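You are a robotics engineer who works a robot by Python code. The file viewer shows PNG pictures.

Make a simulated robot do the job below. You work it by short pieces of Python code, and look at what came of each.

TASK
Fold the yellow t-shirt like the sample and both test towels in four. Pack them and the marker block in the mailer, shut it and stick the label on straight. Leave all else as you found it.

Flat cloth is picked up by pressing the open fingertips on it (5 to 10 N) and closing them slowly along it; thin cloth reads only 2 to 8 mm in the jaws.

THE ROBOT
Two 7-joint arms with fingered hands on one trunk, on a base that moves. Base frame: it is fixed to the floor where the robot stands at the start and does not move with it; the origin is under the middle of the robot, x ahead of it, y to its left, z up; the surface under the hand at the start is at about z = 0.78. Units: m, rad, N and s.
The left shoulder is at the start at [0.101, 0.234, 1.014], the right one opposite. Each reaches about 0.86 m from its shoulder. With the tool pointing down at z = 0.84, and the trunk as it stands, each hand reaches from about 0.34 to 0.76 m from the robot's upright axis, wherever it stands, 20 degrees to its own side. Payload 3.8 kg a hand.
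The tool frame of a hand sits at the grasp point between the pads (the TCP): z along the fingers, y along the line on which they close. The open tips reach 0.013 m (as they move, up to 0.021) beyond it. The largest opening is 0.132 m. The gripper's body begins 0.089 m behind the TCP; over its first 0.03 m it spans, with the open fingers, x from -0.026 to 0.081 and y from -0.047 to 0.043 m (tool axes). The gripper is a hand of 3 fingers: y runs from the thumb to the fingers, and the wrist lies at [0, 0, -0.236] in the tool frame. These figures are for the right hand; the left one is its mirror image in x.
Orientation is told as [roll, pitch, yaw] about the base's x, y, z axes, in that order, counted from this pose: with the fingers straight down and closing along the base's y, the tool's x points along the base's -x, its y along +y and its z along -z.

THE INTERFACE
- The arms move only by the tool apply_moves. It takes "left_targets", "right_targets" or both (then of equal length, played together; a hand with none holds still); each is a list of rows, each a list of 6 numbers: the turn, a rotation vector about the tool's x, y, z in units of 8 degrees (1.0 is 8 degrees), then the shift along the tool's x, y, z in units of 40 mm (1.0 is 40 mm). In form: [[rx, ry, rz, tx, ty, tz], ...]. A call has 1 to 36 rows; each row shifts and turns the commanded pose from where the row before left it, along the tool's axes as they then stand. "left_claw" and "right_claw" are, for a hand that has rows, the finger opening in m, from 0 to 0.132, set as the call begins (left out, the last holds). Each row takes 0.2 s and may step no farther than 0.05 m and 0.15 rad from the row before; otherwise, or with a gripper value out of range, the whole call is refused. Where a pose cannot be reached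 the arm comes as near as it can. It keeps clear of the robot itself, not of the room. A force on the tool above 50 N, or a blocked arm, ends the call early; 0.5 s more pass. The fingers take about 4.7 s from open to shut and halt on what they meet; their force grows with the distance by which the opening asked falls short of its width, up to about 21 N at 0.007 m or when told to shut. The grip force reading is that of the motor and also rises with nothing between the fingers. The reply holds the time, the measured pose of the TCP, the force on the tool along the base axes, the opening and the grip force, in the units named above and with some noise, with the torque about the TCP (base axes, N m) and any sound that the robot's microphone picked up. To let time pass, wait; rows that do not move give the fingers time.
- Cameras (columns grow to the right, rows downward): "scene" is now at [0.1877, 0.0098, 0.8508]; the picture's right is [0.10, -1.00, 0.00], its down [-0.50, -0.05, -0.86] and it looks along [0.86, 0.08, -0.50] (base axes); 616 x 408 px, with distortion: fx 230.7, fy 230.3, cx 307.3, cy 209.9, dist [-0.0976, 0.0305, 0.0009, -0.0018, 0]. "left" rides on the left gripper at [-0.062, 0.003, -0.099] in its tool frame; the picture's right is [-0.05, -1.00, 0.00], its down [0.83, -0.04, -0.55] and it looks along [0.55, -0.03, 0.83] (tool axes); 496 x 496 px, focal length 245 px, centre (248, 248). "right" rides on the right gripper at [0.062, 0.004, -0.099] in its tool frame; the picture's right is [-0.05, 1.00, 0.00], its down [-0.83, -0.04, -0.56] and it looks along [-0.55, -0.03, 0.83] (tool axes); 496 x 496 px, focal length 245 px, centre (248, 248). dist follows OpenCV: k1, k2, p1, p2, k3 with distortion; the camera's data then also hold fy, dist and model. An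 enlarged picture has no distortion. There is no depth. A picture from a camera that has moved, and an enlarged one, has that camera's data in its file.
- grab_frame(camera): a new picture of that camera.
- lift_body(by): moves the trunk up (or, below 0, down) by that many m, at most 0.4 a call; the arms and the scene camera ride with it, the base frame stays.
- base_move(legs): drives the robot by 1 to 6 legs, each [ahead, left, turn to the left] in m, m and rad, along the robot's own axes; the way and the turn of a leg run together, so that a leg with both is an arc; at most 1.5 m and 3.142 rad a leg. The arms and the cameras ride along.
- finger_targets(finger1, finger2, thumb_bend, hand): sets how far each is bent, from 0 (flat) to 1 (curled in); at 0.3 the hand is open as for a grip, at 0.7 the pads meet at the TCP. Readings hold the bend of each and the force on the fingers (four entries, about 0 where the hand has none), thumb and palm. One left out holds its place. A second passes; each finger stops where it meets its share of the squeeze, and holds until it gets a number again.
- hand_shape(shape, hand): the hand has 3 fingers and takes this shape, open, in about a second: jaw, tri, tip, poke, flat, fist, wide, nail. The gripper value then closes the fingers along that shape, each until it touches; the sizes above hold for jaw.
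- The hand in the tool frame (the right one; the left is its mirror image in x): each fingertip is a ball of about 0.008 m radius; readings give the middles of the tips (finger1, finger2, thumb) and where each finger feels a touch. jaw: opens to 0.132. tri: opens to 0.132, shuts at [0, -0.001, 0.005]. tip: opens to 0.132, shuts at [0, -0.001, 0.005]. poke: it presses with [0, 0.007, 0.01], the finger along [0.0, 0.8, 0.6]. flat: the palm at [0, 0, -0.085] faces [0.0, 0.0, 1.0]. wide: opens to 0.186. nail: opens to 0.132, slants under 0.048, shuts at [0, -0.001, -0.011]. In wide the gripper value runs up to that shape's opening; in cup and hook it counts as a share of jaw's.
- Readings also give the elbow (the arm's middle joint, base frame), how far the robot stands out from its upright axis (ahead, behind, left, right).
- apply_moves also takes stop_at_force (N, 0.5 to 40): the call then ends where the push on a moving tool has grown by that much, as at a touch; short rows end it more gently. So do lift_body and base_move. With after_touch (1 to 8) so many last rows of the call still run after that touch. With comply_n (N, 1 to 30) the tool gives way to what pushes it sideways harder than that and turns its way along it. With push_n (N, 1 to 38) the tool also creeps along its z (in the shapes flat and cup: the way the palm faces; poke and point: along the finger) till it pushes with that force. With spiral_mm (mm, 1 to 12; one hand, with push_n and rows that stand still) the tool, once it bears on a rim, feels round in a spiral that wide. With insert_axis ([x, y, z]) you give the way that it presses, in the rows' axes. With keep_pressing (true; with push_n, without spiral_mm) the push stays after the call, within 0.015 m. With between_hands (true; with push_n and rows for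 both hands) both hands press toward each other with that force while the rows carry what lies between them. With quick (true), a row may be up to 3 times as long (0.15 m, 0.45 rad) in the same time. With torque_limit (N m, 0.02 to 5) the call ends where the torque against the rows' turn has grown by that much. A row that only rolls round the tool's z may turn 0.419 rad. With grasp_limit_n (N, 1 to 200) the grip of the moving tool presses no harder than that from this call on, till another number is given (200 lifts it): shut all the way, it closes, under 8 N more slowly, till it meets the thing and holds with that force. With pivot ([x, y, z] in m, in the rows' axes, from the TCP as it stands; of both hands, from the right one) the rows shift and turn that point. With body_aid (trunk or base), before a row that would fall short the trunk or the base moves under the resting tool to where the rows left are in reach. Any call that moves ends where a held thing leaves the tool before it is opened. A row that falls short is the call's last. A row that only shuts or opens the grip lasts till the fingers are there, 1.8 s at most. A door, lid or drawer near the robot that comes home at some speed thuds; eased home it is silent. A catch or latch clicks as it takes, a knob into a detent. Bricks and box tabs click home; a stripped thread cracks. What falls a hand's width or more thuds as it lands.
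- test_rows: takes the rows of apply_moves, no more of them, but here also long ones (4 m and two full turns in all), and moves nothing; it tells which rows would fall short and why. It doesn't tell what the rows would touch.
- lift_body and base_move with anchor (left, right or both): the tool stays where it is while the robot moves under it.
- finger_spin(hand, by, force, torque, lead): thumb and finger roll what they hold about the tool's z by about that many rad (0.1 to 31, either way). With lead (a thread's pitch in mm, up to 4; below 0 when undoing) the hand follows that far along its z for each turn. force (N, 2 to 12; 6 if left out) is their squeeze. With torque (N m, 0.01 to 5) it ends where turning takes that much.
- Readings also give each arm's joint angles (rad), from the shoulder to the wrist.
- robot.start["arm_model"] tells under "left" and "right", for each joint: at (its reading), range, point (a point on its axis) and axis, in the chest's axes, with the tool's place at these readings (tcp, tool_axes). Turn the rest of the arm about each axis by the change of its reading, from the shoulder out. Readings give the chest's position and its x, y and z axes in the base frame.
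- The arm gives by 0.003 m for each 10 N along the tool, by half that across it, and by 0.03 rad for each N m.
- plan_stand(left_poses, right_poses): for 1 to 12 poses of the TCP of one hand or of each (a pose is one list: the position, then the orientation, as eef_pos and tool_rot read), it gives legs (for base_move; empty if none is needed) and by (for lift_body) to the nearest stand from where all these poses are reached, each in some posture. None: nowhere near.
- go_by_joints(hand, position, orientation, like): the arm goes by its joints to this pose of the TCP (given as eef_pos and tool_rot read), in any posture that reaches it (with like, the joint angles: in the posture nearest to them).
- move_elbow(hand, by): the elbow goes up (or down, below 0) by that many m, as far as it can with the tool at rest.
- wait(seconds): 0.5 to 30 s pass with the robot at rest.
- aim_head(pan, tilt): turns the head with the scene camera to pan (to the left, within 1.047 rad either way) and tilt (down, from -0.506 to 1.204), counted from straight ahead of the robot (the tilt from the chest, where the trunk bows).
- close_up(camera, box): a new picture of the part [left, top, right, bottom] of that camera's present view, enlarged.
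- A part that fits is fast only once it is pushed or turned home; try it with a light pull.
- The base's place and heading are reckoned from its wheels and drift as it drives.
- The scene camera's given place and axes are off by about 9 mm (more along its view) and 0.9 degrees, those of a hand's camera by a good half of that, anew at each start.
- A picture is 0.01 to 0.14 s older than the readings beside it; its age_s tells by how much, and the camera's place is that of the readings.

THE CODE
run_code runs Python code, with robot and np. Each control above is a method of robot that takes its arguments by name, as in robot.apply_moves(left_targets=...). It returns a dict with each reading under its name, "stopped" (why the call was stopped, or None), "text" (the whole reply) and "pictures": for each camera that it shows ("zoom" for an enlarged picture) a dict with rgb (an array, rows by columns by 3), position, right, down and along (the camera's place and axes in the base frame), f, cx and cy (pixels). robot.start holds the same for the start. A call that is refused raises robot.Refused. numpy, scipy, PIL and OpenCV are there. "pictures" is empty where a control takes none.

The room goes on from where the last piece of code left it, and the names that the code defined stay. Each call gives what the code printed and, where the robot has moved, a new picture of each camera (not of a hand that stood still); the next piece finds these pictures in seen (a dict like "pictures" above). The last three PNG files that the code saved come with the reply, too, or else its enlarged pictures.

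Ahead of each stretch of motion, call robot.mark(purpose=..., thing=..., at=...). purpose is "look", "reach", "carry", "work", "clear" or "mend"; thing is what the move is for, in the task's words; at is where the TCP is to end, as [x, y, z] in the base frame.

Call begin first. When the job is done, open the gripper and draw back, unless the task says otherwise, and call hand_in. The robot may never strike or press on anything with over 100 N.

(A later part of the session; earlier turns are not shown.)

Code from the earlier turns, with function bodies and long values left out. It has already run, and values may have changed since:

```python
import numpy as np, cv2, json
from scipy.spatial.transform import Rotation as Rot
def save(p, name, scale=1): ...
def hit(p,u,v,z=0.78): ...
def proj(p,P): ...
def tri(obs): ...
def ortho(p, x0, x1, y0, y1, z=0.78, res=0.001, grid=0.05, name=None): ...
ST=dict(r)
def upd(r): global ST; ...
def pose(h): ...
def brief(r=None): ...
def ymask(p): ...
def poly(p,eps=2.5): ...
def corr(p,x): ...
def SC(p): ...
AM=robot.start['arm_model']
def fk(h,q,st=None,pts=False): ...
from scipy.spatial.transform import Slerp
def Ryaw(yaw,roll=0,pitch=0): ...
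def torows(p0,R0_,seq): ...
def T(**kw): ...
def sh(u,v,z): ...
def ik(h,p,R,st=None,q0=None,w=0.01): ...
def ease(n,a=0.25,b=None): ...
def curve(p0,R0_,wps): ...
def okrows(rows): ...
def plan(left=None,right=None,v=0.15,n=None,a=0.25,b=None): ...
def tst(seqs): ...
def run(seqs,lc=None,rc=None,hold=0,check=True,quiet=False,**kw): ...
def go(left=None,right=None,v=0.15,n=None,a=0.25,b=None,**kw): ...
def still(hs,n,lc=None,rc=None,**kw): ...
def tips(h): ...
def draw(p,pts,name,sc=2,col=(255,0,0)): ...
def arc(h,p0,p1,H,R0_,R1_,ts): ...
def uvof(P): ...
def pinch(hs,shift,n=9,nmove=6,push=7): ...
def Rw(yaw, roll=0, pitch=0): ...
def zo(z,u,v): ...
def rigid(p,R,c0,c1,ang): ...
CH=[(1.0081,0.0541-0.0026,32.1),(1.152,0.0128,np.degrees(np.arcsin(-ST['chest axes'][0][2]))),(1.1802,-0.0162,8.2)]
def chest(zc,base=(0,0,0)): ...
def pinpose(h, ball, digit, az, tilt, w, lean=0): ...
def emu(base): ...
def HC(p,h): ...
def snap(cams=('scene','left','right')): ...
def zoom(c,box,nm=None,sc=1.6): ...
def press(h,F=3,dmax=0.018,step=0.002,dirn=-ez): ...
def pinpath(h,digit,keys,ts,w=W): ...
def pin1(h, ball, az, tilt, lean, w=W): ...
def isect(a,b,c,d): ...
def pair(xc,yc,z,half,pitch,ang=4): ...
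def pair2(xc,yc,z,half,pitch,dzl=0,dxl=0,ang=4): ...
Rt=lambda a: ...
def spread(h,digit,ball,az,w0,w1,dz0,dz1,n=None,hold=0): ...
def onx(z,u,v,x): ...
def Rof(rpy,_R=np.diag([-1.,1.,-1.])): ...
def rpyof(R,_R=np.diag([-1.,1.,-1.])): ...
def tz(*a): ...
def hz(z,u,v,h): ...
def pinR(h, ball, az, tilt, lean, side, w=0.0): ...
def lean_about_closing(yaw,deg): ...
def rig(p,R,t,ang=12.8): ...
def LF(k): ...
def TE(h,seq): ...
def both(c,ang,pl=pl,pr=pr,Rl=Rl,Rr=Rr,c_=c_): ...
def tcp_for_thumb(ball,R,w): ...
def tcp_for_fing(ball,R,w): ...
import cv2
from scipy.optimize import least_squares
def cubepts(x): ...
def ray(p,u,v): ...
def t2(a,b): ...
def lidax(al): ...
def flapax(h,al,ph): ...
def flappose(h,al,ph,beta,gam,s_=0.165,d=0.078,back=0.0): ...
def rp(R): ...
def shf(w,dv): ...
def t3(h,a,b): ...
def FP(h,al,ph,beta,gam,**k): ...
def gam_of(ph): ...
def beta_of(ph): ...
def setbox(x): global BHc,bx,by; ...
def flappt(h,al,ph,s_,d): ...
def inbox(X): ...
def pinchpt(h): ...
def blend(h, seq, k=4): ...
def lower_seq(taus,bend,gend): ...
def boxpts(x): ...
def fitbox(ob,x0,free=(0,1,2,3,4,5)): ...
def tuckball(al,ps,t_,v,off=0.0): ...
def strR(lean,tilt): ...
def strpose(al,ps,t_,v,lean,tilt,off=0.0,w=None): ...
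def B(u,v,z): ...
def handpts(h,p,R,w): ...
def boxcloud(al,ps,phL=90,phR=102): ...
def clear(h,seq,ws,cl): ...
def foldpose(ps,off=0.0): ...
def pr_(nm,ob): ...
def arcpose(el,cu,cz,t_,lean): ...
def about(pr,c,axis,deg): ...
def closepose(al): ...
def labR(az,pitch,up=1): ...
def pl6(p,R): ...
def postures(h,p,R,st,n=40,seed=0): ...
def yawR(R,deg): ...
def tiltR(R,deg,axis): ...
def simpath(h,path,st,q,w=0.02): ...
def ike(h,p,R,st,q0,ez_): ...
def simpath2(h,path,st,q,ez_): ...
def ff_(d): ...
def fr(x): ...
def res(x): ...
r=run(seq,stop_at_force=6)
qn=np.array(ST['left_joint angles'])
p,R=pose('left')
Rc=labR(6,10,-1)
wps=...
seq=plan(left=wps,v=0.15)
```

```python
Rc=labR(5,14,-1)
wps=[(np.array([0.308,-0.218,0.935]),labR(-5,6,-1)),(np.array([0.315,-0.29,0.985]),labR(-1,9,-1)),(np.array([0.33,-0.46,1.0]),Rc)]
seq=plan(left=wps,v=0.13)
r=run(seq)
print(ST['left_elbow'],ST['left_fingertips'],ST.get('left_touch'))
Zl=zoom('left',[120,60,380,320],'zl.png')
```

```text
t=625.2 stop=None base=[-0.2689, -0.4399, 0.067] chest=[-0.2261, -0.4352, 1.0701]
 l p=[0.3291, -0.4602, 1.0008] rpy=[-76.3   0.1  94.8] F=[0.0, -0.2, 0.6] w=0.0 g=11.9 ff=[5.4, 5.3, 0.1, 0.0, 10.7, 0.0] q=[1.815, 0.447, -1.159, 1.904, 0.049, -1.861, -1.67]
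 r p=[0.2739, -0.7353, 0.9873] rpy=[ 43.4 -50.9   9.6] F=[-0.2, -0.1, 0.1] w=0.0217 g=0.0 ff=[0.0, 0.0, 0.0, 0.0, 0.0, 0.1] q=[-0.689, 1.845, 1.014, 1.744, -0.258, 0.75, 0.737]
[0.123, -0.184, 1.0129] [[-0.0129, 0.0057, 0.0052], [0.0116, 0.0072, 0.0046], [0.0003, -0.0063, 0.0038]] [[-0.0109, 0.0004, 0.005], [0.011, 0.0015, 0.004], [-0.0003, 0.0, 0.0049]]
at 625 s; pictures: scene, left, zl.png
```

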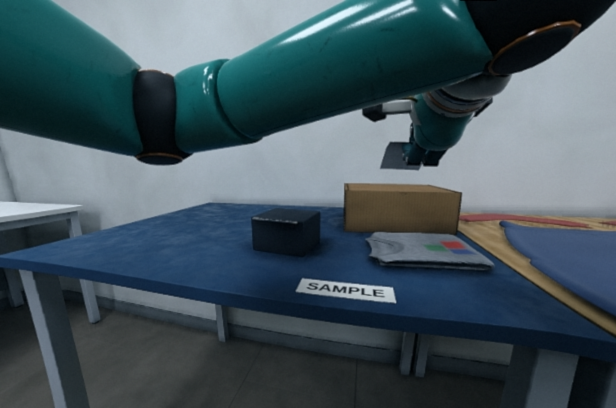

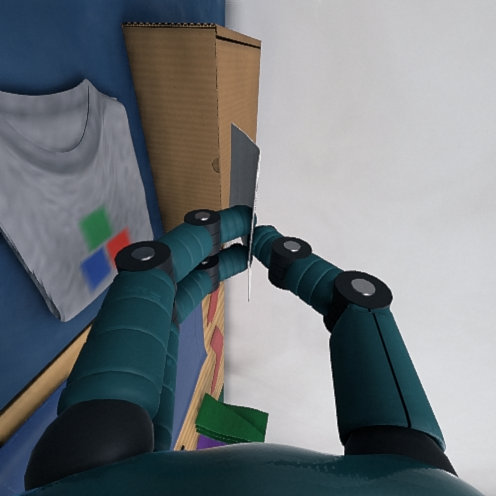

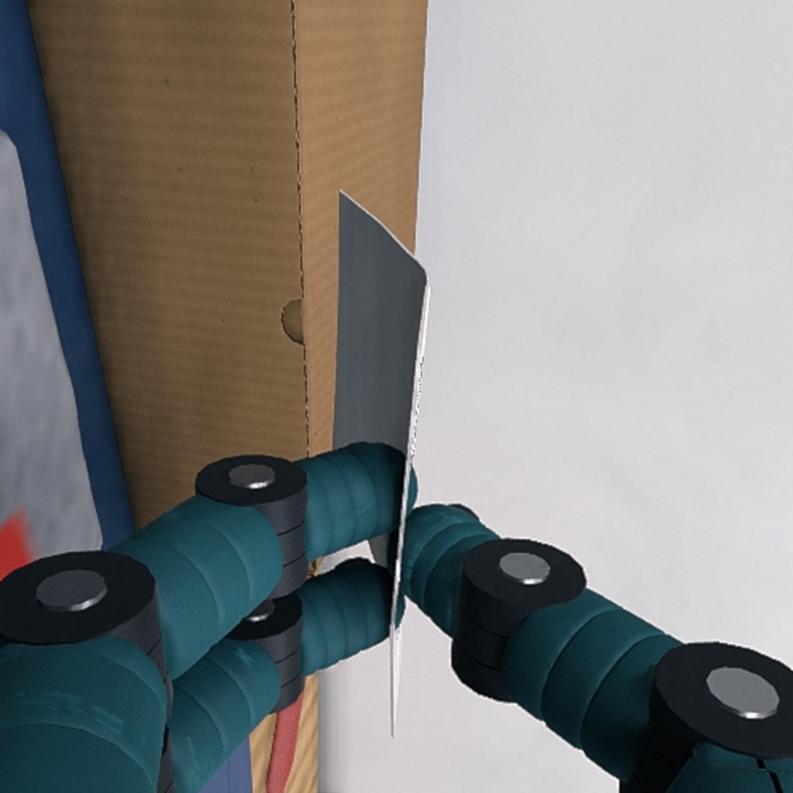

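```python
r=upd(robot.base_move(legs=[[0.285,0.0,0.0]]))
brief(r); print(ST['left_elbow'],ST['right_elbow'])
P=snap()
save(P['scene'],'s.png',2); save(P['left'],'l.png',1.6); save(P['right'],'r.png',1.6)
```

```text
t=627.5 stop=None base=[0.0159, -0.4205, 0.057] chest=[0.0588, -0.4182, 1.0699]
 l p=[0.6141, -0.4434, 1.0004] rpy=[-76.3   0.1  94.7] F=[0.0, -0.7, 0.8] w=0.0 g=12.1 ff=[5.4, 5.2, 0.0, 0.0, 10.7, 0.0] q=[1.815, 0.449, -1.159, 1.906, 0.049, -1.859, -1.672]
 r p=[0.5586, -0.7186, 0.9869] rpy=[ 43.4 -50.9   9.6] F=[0.0, -0.2, 0.0] w=0.0217 g=0.0 ff=[0.0, 0.0, 0.1, 0.0, 0.1, 0.0] q=[-0.689, 1.845, 1.014, 1.744, -0.257, 0.75, 0.735]
[0.408, -0.1671, 1.013] [0.1658, -0.962, 1.1479]
at 628 s; pictures: scene, right, left, s.png, l.png, r.png
```

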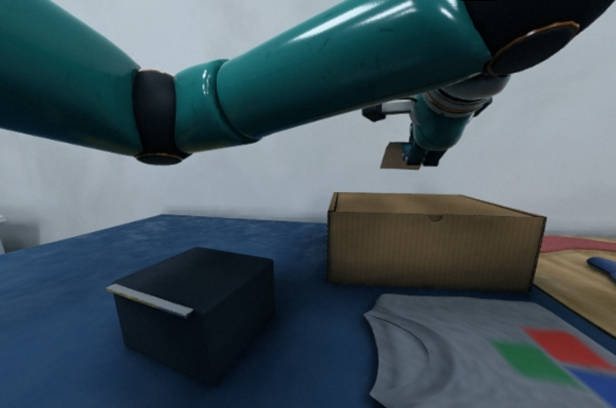

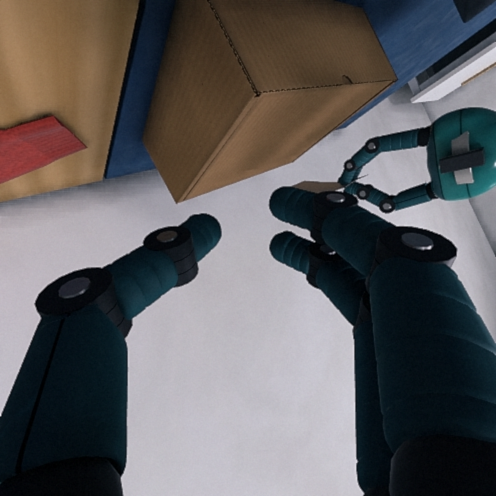

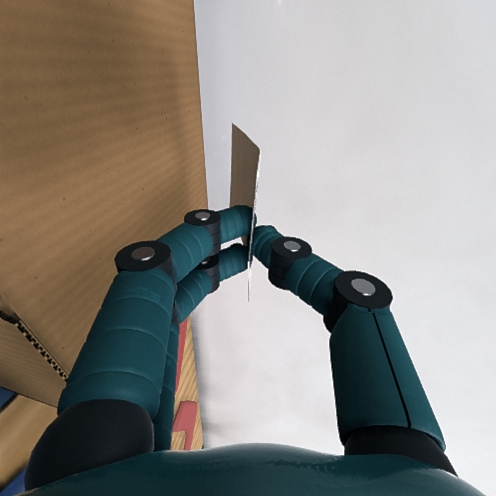

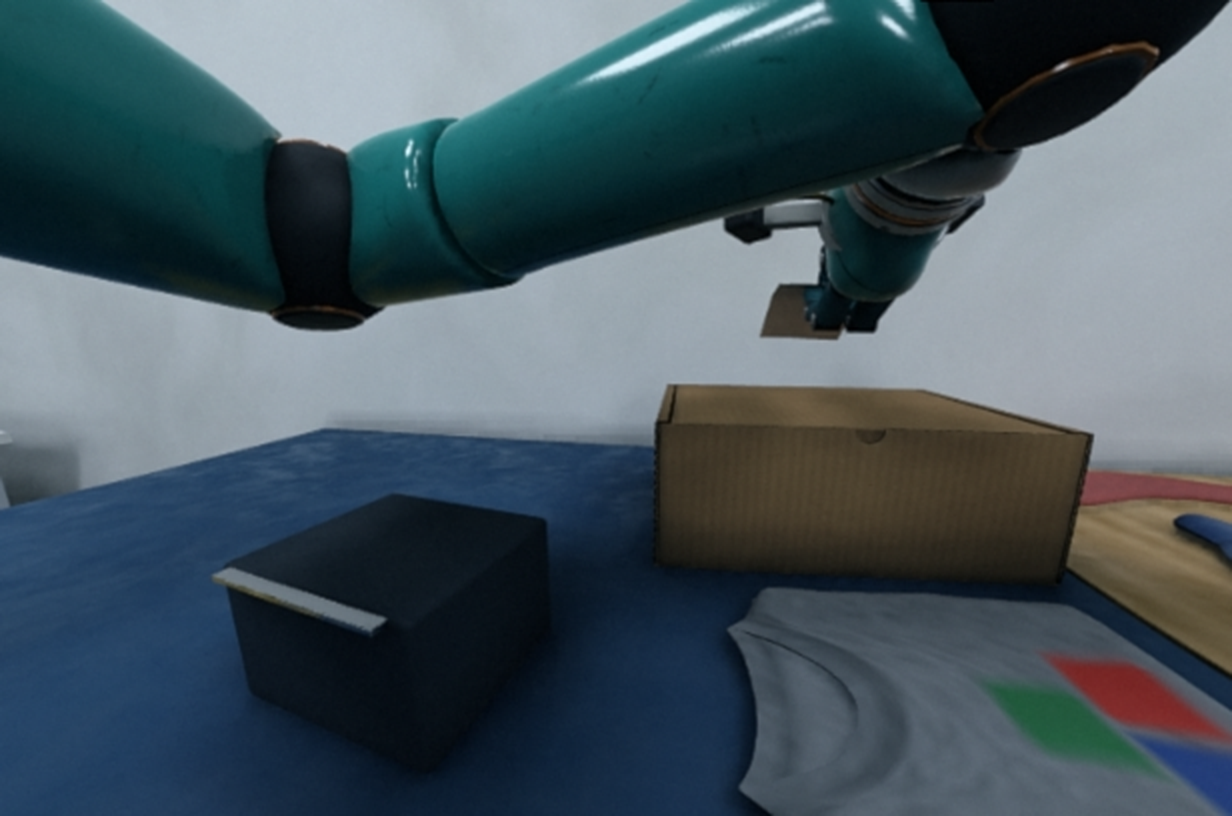

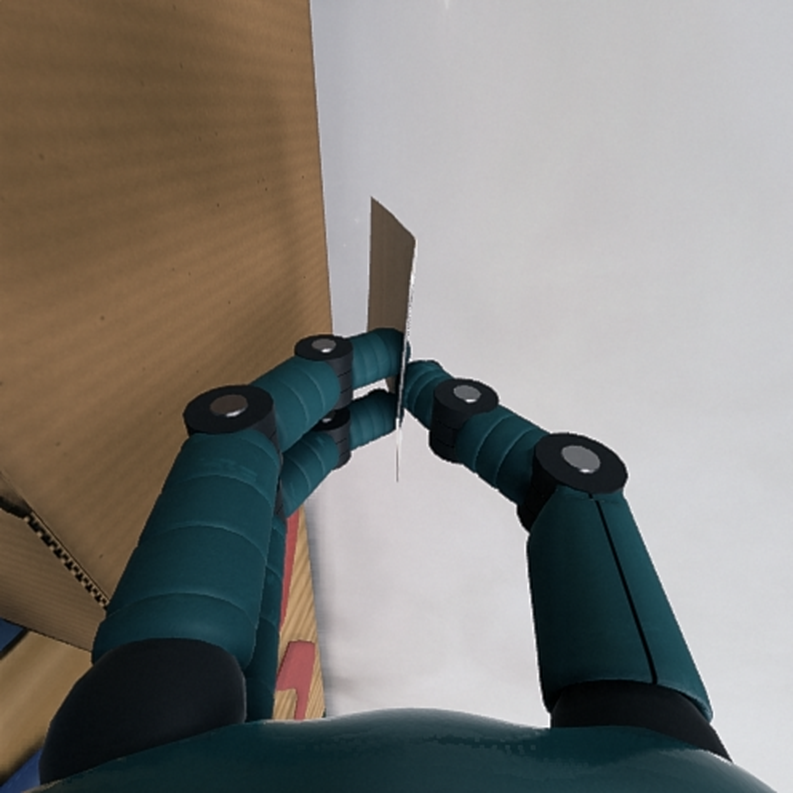

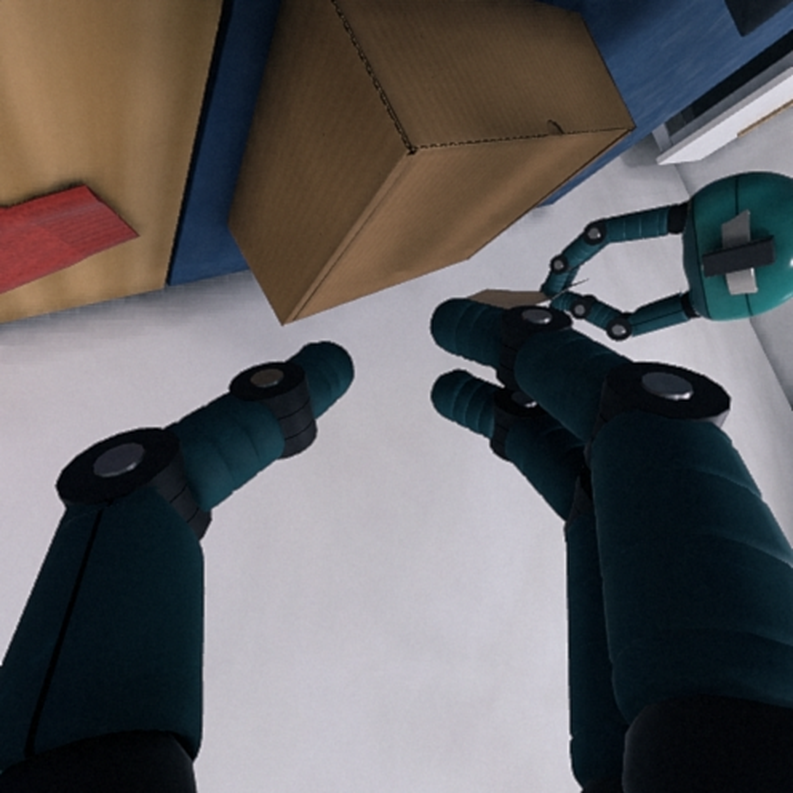

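```python
Zs=zoom('scene',[315,125,555,300],'zs.png',2.0)
Zr=zoom('right',[150,0,410,260],'zr.png',2.0)
Zs3=zoom('scene',[365,120,455,180],'zs3.png',1.6)
print(Zs['rgb'].shape,Zr['rgb'].shape)
```

```text
(411, 616, 3) (496, 496, 3)
at 628 s; pictures: zs.png, zr.png, zs3.png
```

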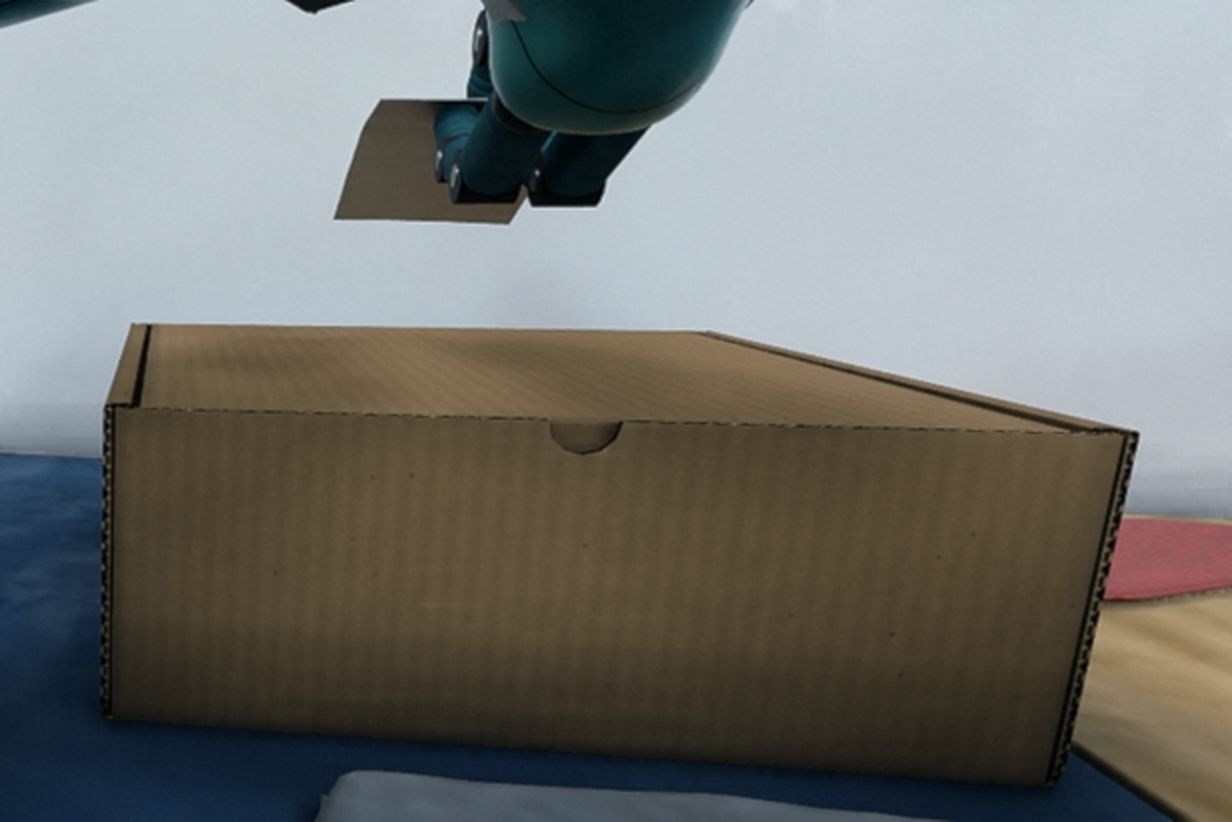

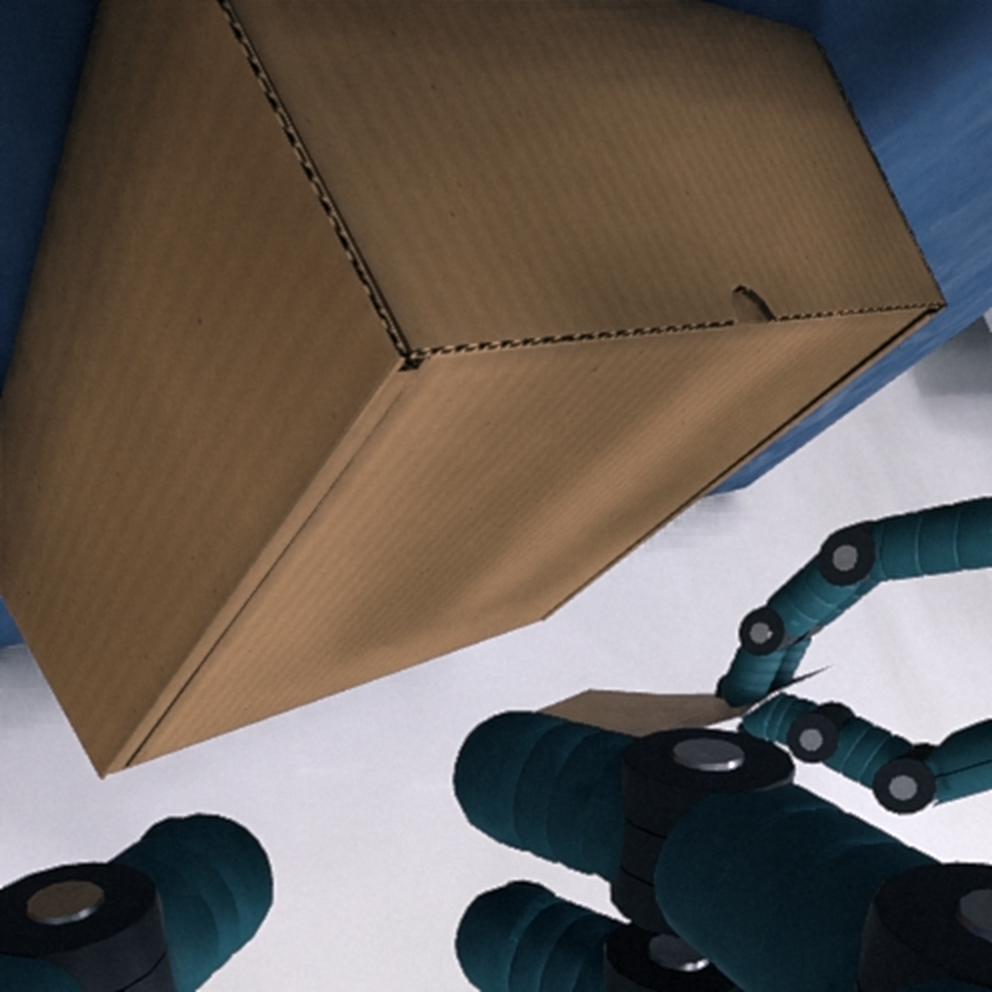

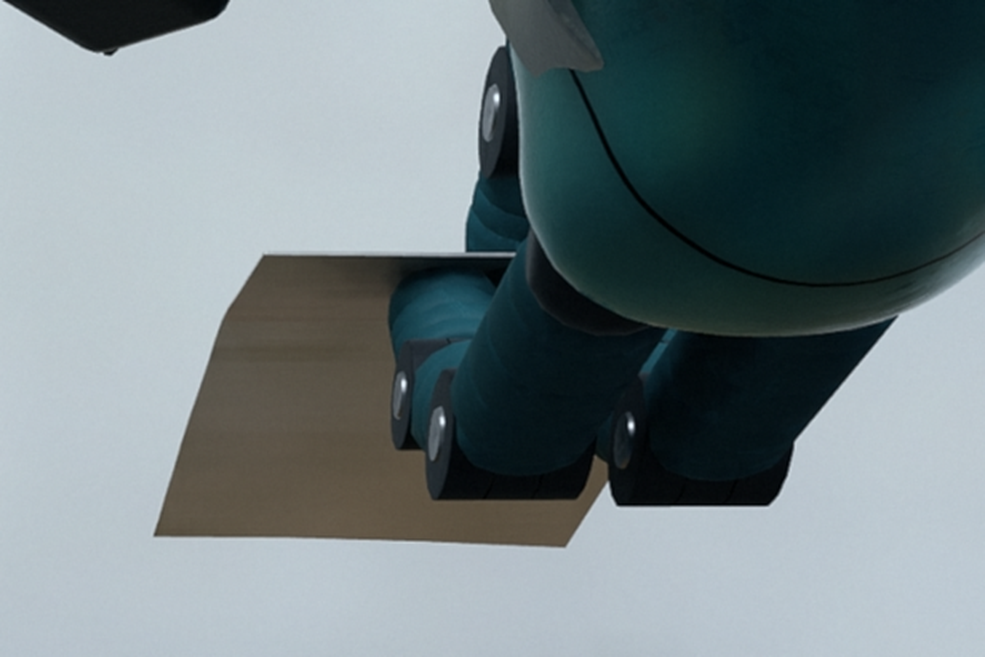

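```python
def boxc(x):
    c=x[:2];a=x[2];u=np.array([np.cos(a),np.sin(a)]);v=np.array([-np.sin(a),np.cos(a)]);L,Wd,zt,zb=x[3:7]
    d={}
    for nm,su,sv in(('FL',-1,1),('FR',-1,-1),('BL',1,1),('BR',1,-1)):
        xy=c+su*u*L/2+sv*v*Wd/2; d[nm]=np.array([*xy,zt]); d[nm+'b']=np.array([*xy,zb])
    return d
OS={'FL':(105,404),'FR':(1139,432),'BL':(132,323),'BR':(709,331),'FLb':(103,718),'FRb':(1057,785)}
OR_={'FR':(402,355),'FL':(946,304),'BL':(543,620),'BR':(103,779),'FLb':(812,33)}
def fitbox(obs,fixz=True):
    def res(x):
        d=boxc(x);o=[]
        for z,O in obs:
            for k,uv in O.items(): o+=list(proj(z,d[k][None])[0]*z['sc']-np.array(uv))
        return np.array(o+[(x[3]-0.231)*500,(x[4]-0.296)*3000,(x[5]-x[6]-0.113)*1000])
    o=least_squares(res,[0.68,-0.449,0.14,0.231,0.296,0.894,0.781]);print(o.x.round(4),np.degrees(o.x[2]).round(2),o.fun.round(0));return o.x
xs_=fitbox([(Zs,OS)]);xr_=fitbox([(Zr,OR_)]);xb_=fitbox([(Zs,OS),(Zr,OR_)])
Zl=zoom('left',[190,100,330,320],'zl.png',2.0)
print('NL',tz((Zs3,264,253),(Zs,380,99)))
```

```text
[ 0.6732 -0.4546  0.1506  0.233   0.296   0.8951  0.7823] 8.63 [ 1.  1. -3. -2. -0.  1.  0.  0. -1. -0.  3.  1.  1. -0. -0.]
[ 0.6687 -0.452   0.1659  0.2346  0.2959  0.8904  0.7769] 9.51 [-2. -2. -0.  1.  3.  3.  2.  1. -1.  1.  2. -0.  1.]
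[ 0.6674 -0.4538  0.1637  0.2313  0.2945  0.8929  0.7822] 9.38 [ 1. 11.  2.  7. -5.  7. -4.  5. -1. 10.  8.  6.  3.  8. -0.  7.  5.  5.
  5.  4.  3. 14.  0. -5. -2.]
NL (array([ 0.2189, -0.3935,  0.9595]), [691.2822450363676, 235.76778482150527])
at 628 s; pictures: zl.png
```

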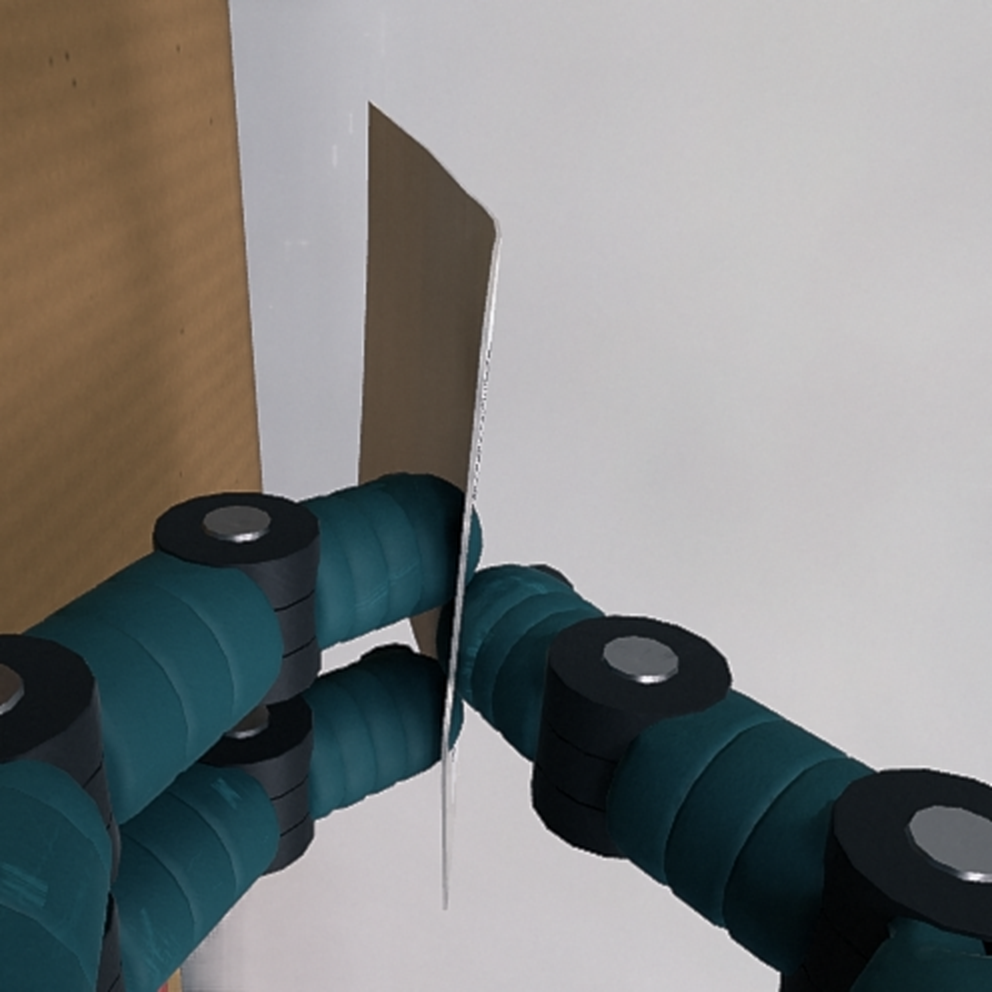

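```python
qr=np.array(ST['right_joint angles']);pr_,Rr=pose('right')
print(np.array(AM['right']['range']))
for yaw,ro,pt in((99,10,0),(99,20,0),(99,25,-10)):
    print(yaw,ro,pt)
    Rh=Rw(yaw,ro,pt)
    print('z',Rh[:,2].round(2),'x',Rh[:,0].round(2))
    for ez_ in (1.15,):
        simpath2('right',[(pr_,Rr),(np.array([0.72,-0.46,0.99]),Rh),(np.array([0.712,-0.447,0.905]),Rh)],ST,qr,ez_)
    sq=plan(right=[(np.array([0.72,-0.46,0.99]),Rh),(np.array([0.712,-0.447,0.905]),Rh)])
    print(tst(sq))
for o_ in postures('right',np.array([0.712,-0.447,0.905]),Rw(99,10,0),ST,n=16): print(o_)
```

```text
[[-1.1519  2.9671]
 [-0.4014  2.5656]
 [-2.5656  2.5656]
 [ 0.0349  2.5133]
 [-2.8623  2.8623]
 [-2.0071  2.0071]
 [-3.002   3.002 ]]
99 10 0
z [ 0.    0.17 -0.98] x [ 0.16 -0.97 -0.17]
   [ 0.72 -0.46  0.99] [-0.9   2.55  1.57  1.48 -1.18  0.97  0.66] elbow [ 0.34 -0.82  1.17] wrist [ 0.57 -0.63  1.18] 0.095
   [ 0.712 -0.447  0.905] [-1.04  2.55  1.57  1.57 -1.28  0.84  0.71] elbow [ 0.34 -0.83  1.15] wrist [ 0.56 -0.63  1.11] 0.1032
['right hand would fall short: row 16 (row 16: the arm is stretched; short by 0.009 m and 0.105 rad; another posture of the arm reaches the last pose; with body_aid the robot looks for a place from which the rows are in reach)']
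99 20 0
z [ 0.    0.34 -0.94] x [ 0.16 -0.93 -0.34]
   [ 0.72 -0.46  0.99] [-0.93  2.55  1.57  1.44 -1.05  0.91  0.59] elbow [ 0.34 -0.83  1.17] wrist [ 0.58 -0.64  1.17] 0.0856
   [ 0.712 -0.447  0.905] [-1.07  2.55  1.57  1.53 -1.15  0.77  0.62] elbow [ 0.35 -0.83  1.14] wrist [ 0.57 -0.64  1.1 ] 0.0943
['every row is in reach']
99 25 -10
z [ 0.16  0.42 -0.89] x [ 0.23 -0.9  -0.38]
   [ 0.72 -0.46  0.99] [-0.95  2.55  1.57  1.46 -1.1   0.8   0.56] elbow [ 0.34 -0.83  1.17] wrist [ 0.57 -0.64  1.16] 0.0704
   [ 0.712 -0.447  0.905] [-1.09  2.55  1.57  1.55 -1.22  0.66  0.6 ] elbow [ 0.35 -0.83  1.14] wrist [ 0.56 -0.63  1.09] 0.0806
['every row is in reach']
([0.43, -0.56, 1.06], [1.96, 0.2, 0.28, 0.47, 0.16, -1.87, -2.98], 0.02)
([0.43, -0.56, 1.06], [1.96, 0.2, 0.28, 0.47, 0.16, -1.87, -2.98], 0.02)
([0.43, -0.56, 1.06], [1.96, 0.2, 0.28, 0.47, 0.16, -1.87, -2.98], 0.02)
([0.43, -0.55, 1.07], [2.0, 0.11, 0.71, 0.48, 2.84, 1.86, 0.05], 0.02)
([0.44, -0.59, 1.07], [1.97, 0.35, -0.39, 0.47, 0.86, -1.79, -2.83], 0.17)
([0.44, -0.59, 1.07], [1.97, 0.35, -0.37, 0.47, 0.84, -1.79, -2.84], 0.16)
([0.44, -0.59, 1.08], [1.98, 0.37, -0.48, 0.47, -2.19, 1.77, 0.32], 0.24)
([0.44, -0.6, 1.08], [1.98, 0.38, -0.54, 0.47, 1.0, -1.76, -2.81], 0.19)
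([0.44, -0.61, 1.1], [2.06, 0.46, -1.05, 0.48, -1.63, 1.64, 0.37], 0.37)
([0.42, -0.52, 1.1], [2.19, 0.03, 1.63, 0.48, 1.93, 1.71, -0.12], 0.3)
([0.44, -0.61, 1.11], [2.13, 0.49, -1.39, 0.48, -1.31, 1.55, 0.36], 0.45)
([0.41, -0.52, 1.12], [2.27, 0.03, 2.0, 0.53, -1.55, -1.62, 2.98], 0.02)
([0.41, -0.52, 1.12], [2.27, 0.03, 2.0, 0.53, -1.56, -1.61, 2.98], 0.02)
([0.41, -0.52, 1.12], [2.27, 0.03, 2.0, 0.53, -1.56, -1.61, 2.98], 0.02)
([0.41, -0.52, 1.12], [2.27, 0.03, 1.99, 0.53, -1.55, -1.62, 2.98], 0.02)
([0.44, -0.61, 1.13], [2.19, 0.5, -1.65, 0.48, -1.06, 1.49, 0.34], 0.45)
at 628 s; pictures: scene
```

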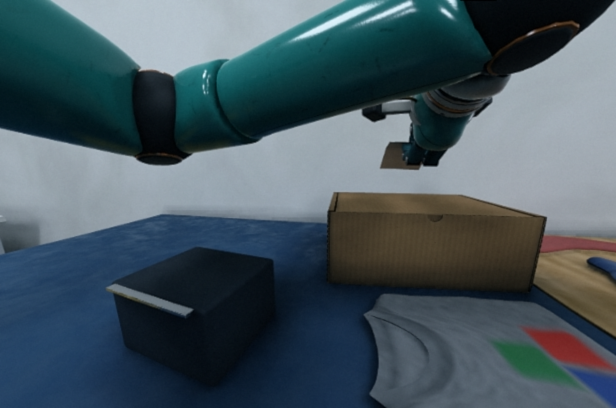

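```python
pl_,Rl=pose('left')
for nm,ob in (('NL',[(Zs3,264,253),(Zl,499,238)]),('FL',[(Zs3,154,535),(Zl,370,101)]),('FL3',[(Zs3,154,535),(Zl,370,101),(Zr,589,690)]),('NR',[(Zl,445,909),(Zr,832,665)])):
    a,e=tz(*ob);print(nm,a.round(4),np.round(e,1),'tool',((a-pl_)@Rl).round(4))
print(hz(Zs3,566,547,0.95),hz(Zs3,154,535,0.95))
print(tips('left'))
```

```text
NL [ 0.634  -0.4066  0.9985] [12.8 15.2] tool [-0.035  -0.0036  0.0226]
FL [ 0.7332 -0.3956  0.9534] [1.2 1.2] tool [-0.038   0.0165  0.1302]
FL3 [ 0.699  -0.3946  0.9551] [ 4.6 26.1  7.6] tool [-0.0417  0.0229  0.0968]
NR [ 0.5836 -0.4509  0.9991] [45.8 11.7] tool [ 0.0049  0.0086 -0.0299]
[ 0.7884 -0.4818  0.95  ] [ 1.0157 -0.3961  0.95  ]
[[ 0.6167 -0.4303  0.9936]
 [ 0.6178 -0.4548  0.9923]
 [ 0.6193 -0.4433  1.0056]]
at 628 s; pictures: none, as the robot has not moved
```

```python
LC=np.array([0.671,-0.453,0.893]); la=9.0
def LB(s,t,h,a=None):
    a=np.radians(la if a is None else a); return LC+np.array([np.cos(a)*s-np.sin(a)*t,np.sin(a)*s+np.cos(a)*t,h])
def RR_(ro,pt=0,yaw=90):
    return Rot.from_euler('z',np.radians(la)).as_matrix()@Rw(yaw,ro,pt)
Rl1=labR(6.7,25,-1)
pL1=LB(-0.025,0,0.079)-Rl1@np.array([0,0,0.0045])
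Rh=RR_(22,0); pH=LB(0.052,-0.012,0.10)
pr_,Rr=pose('right')
Rmid=Slerp([0,1],Rot.from_matrix([Rr,Rh]))(0.6).as_matrix()
seq=plan(left=[(pL1,Rl1)],right=[(np.array([0.685,-0.61,1.0]),Rmid),(pH,Rh)],v=0.16)
print(len(seq['left']),tst(seq))
from scipy.spatial.distance import cdist
for (a,A),(b,Bb) in list(zip(seq['left'],seq['right']))[::2]+[(seq['left'][-1],seq['right'][-1])]:
    h1=handpts('left',a,A,0.0);h2=handpts('right',b,Bb,0.015)
    print(b.round(3),cdist(h1,h2).min().round(3),h1[:,2].min().round(3),h2[:,2].min().round(3))
print(T(right=[(pH,Rh),(LB(0.04,0,0.012),RR_(10))]))
```

```text
15 ['right hand would fall short: row 13, 14, 15 (row 13: the arm is stretched; short by 0.009 m and 0.035 rad; no clear posture reaches the last pose from here; it does with the base 0.1 m ahead and 0.0 to the left; it does with the tool turned by [0.07, -0.471, -0.192] rad about the base axes; with body_aid the robot looks for a place from which the rows are in reach)']
[ 0.563 -0.717  0.988] 0.224 0.975 0.979
[ 0.594 -0.705  0.992] 0.217 0.973 0.984
[ 0.632 -0.679  0.997] 0.201 0.97 0.989
[ 0.664 -0.644  0.999] 0.17 0.967 0.99
[ 0.688 -0.604  1.   ] 0.135 0.964 0.99
[ 0.707 -0.549  0.998] 0.094 0.96 0.988
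[ 0.72  -0.486  0.995] 0.06 0.957 0.986
[ 0.724 -0.457  0.993] 0.054 0.955 0.984
[ 0.724 -0.457  0.993] 0.054 0.955 0.984
right hand would fall short: row 1, 2 (row 1: the arm is stretched; short by 0.019 m and 0.087 rad; another posture of the arm reaches the last pose; with body_aid the robot looks for a place from which the rows are in reach)
right fingertips at the last pose, as now bent (base frame): [[0.693, -0.46, 0.898], [0.689, -0.437, 0.903], [0.73, -0.443, 0.902]]
at 628 s; pictures: scene
```

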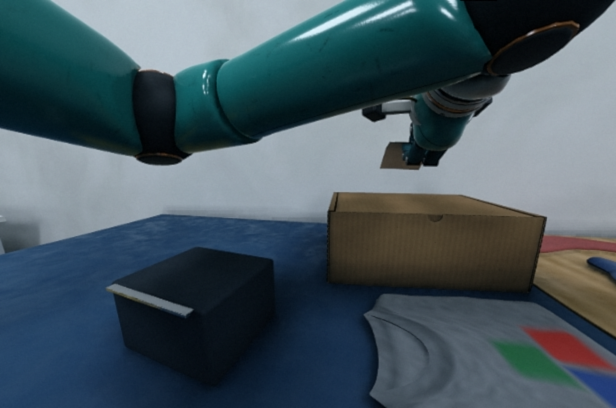

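```python
print(CH)
LC=np.array([0.666,-0.454,0.893])
def trial(Rh,pH,Rp,pP,extra=()):
    Rmid=Slerp([0,1],Rot.from_matrix([Rr,Rh]))(0.6).as_matrix()
    w=[(np.array([0.675,-0.61,1.0]),Rmid),(pH,Rh)]
    s1=curve(pr_,Rr,w)[0](np.linspace(0,1,15)[1:])
    s2=curve(pH,Rh,[(pP,Rp)]+list(extra))[0](np.linspace(0,1,15)[1:])
    t=T(right=s1+s2)
    return [l[:200] for l in t.split('\n') if 'fingertips' not in l]
for ro,pt in ((25,-8),(25,-14),(20,-14),(30,-5)):
    print(ro,pt,trial(RR_(ro,pt),LB(0.05,-0.012,0.10),RR_(ro-5,pt),LB(0.04,0,0.012)))
print('dabs')
for ro,pt in ((12,0),(5,0),(0,0)):
    print(ro,pt,trial(RR_(25,-12),LB(0.05,-0.012,0.10),RR_(20,-10),LB(0.04,0,0.012),[(LB(0.02,0,0.012),RR_(ro,pt)),(LB(-0.02,0,0.012),RR_(ro,pt))]))
for pt in (-15,-25):
    print('lat',pt,trial(RR_(25,-12),LB(0.05,-0.012,0.10),RR_(20,-10),LB(0.04,0,0.012),[(LB(0.04,0,0.012),RR_(0,pt,0)),(LB(-0.04,0,0.012),RR_(0,pt,0))]))
```

```text
[(1.0081, 0.051500000000000004, 32.1), (1.1196, np.float64(0.02525666738686604), np.float64(21.31529925977884)), (1.152, 0.0128, np.float64(15.74163907199324)), (1.1802, -0.0162, 8.2)]
25 -8 ['every row is in reach']
25 -14 ['every row is in reach']
20 -14 ['every row is in reach']
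30 -5 ['every row is in reach']
dabs
12 0 ['every row is in reach']
5 0 ['every row is in reach']
0 0 ['every row is in reach']
lat -15 ['every row is in reach']
lat -25 ['right hand would fall short: row 28 (row 28: the arm would meet the other arm; short by 0.013 m and 0.0 rad; the last pose is in reach with the trunk moved by -0.05 m; with body_aid the robot looks fo']
at 628 s; pictures: scene
```

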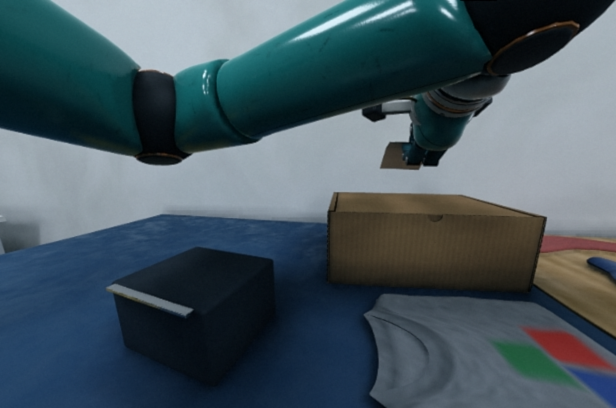

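```python
Rl1=labR(6.7,25,-1)
pL1=LB(-0.025,0,0.080)-Rl1@np.array([0,0,0.0045])
Rh=RR_(24,-9); pH=LB(0.05,-0.012,0.10)
Rmid=Slerp([0,1],Rot.from_matrix([Rr,Rh]))(0.6).as_matrix()
seq=plan(left=[(pL1,Rl1)],right=[(np.array([0.675,-0.61,1.0]),Rmid),(pH,Rh)],v=0.15)
print(len(seq['left']),tst(seq))
print(min(cdist(handpts('left',a,A,0.0),handpts('right',b,Bb,0.022)).min() for (a,A),(b,Bb) in zip(seq['left'],seq['right'])))
robot.mark(purpose='carry',thing='label',at=pL1.round(3).tolist())
r=run(seq)
print(ST['left_elbow'],ST['right_elbow'])
P=snap(); save(P['right'],'r.png',2.0)
```

```text
16 ['every row is in reach']
0.045797019645196856
t=633.4 stop=None base=[0.0162, -0.4204, 0.057] chest=[0.0571, -0.4185, 1.0763]
 l p=[0.6371, -0.4582, 0.975] rpy=[-65.    0.   96.5] F=[-0.1, -0.2, 0.8] w=0.0 g=11.8 ff=[5.4, 5.1, 0.0, 0.0, 10.6, 0.0] q=[1.799, 0.37, -1.079, 1.714, 0.204, -1.799, -1.716]
 r p=[0.7165, -0.4586, 0.9938] rpy=[-10.1 -23.7 103. ] F=[0.0, 0.0, 0.1] w=0.0217 g=0.2 ff=[0.0, 0.0, 0.1, 0.1, 0.1, 0.0] q=[2.009, 0.679, -0.862, 0.754, -1.538, 1.602, 0.41]
[0.4059, -0.19, 1.014] [0.4391, -0.6801, 1.115]
at 633 s; pictures: scene, right, left, r.png
```

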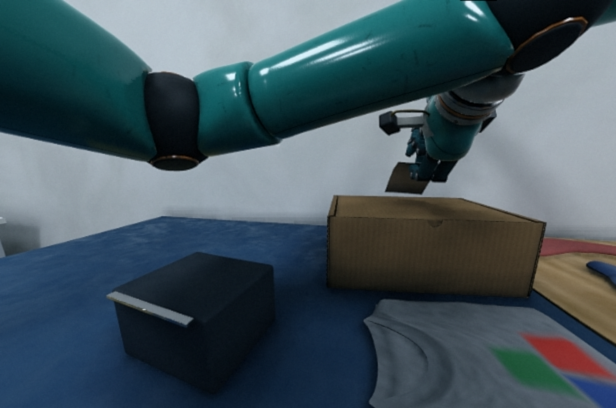

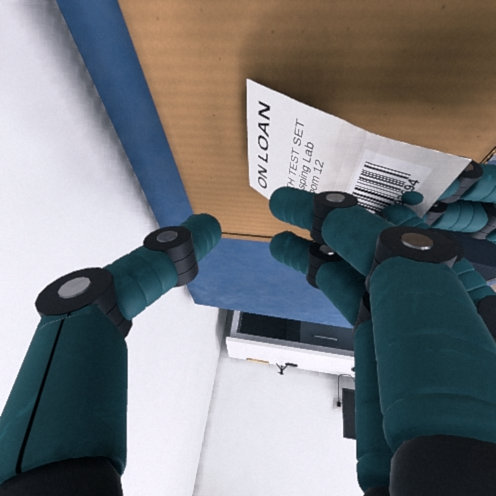

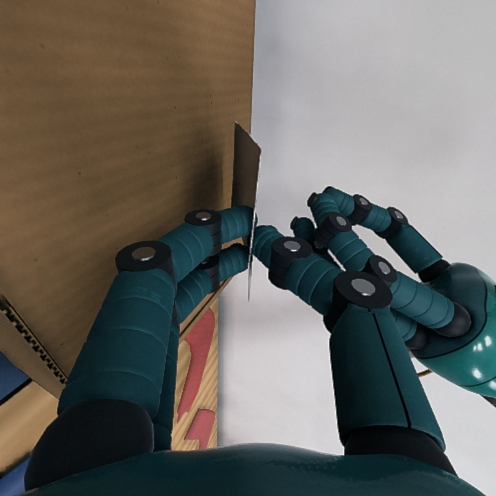

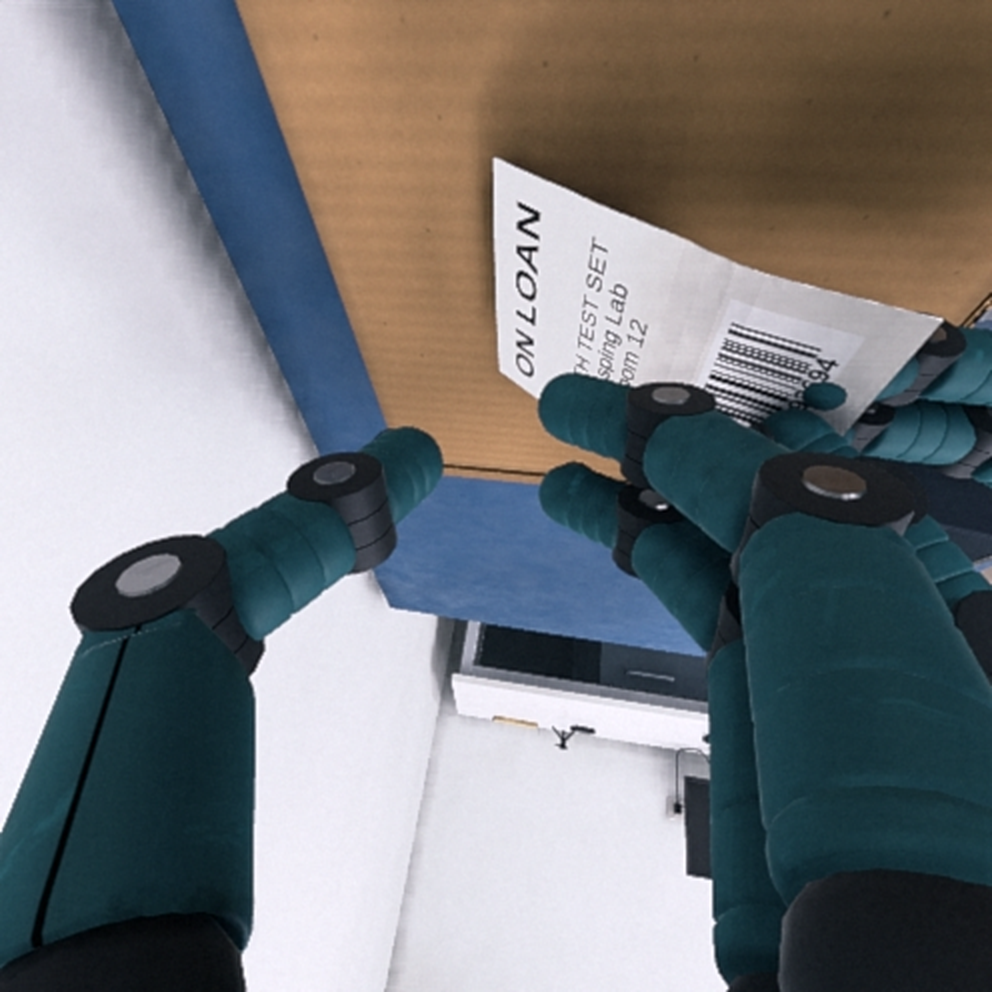

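```python
Zr=zoom('right',[100,0,340,240],'zr.png',2.0)
Zs3=zoom('scene',[370,150,460,210],'zs3.png',1.6)
Zl=zoom('left',[190,100,330,320],None,2.0)
g=cv2.cvtColor(np.ascontiguousarray(Zr['rgb']).astype(np.uint8),cv2.COLOR_RGB2GRAY).astype(float)
rgb=np.array(Zr['rgb']).astype(float)
def edge_rows(img,p0,p1,hw=5,n=30):
    out=[]
    for t in np.linspace(0,1,n):
        c=np.array(p0)+(np.array(p1)-np.array(p0))*t; v=int(round(c[1]));u=int(round(c[0]))
        row=img[v,u-hw:u+hw+1]; d=np.abs(np.diff(row)); k=d.argmax()
        lo=max(0,k-2);hi=min(len(d),k+3); w=d[lo:hi]; out.append((u-hw+0.5+(np.arange(lo,hi)*w).sum()/w.sum(),v))
    return np.array(out)
def yawline(z,pts,h):
    Pw=np.array([hit(z,u,v,h) for u,v in pts]); c=Pw.mean(0); d=np.linalg.svd(Pw[:,:2]-c[:2])[2][0]
    a=np.degrees(np.arctan2(d[1],d[0]))%90; return a,c,np.std((Pw[:,:2]-c[:2])@np.array([-d[1],d[0]]))
s=496/240
chan=rgb[...,2]-rgb[...,0]
eb=edge_rows(chan,((124-100)*s,8*s),((190-100)*s,205*s),hw=8)
el=edge_rows(rgb[...,2],((246.5-100)*s,83*s),((249.5-100)*s,182*s),hw=6)
print('box back',yawline(Zr,eb,0.893)); print('label far',yawline(Zr,el,0.912))
print(hz(Zr,(246.5-100)*s*2,78.5*s*2,0.912),hz(Zr,(250-100)*s*2,185.5*s*2,0.912))
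```

```text
box back (np.float64(8.761584173419209), array([ 0.7961, -0.4407,  0.893 ]), np.float64(9.088839294763607e-05))
label far (np.float64(7.70411505034015), array([ 0.7276, -0.453 ,  0.912 ]), np.float64(0.00013924319472142442))
[ 0.7319 -0.4873  0.912 ] [ 0.7209 -0.4089  0.912 ]
at 633 s; pictures: zr.png, zs3.png
```

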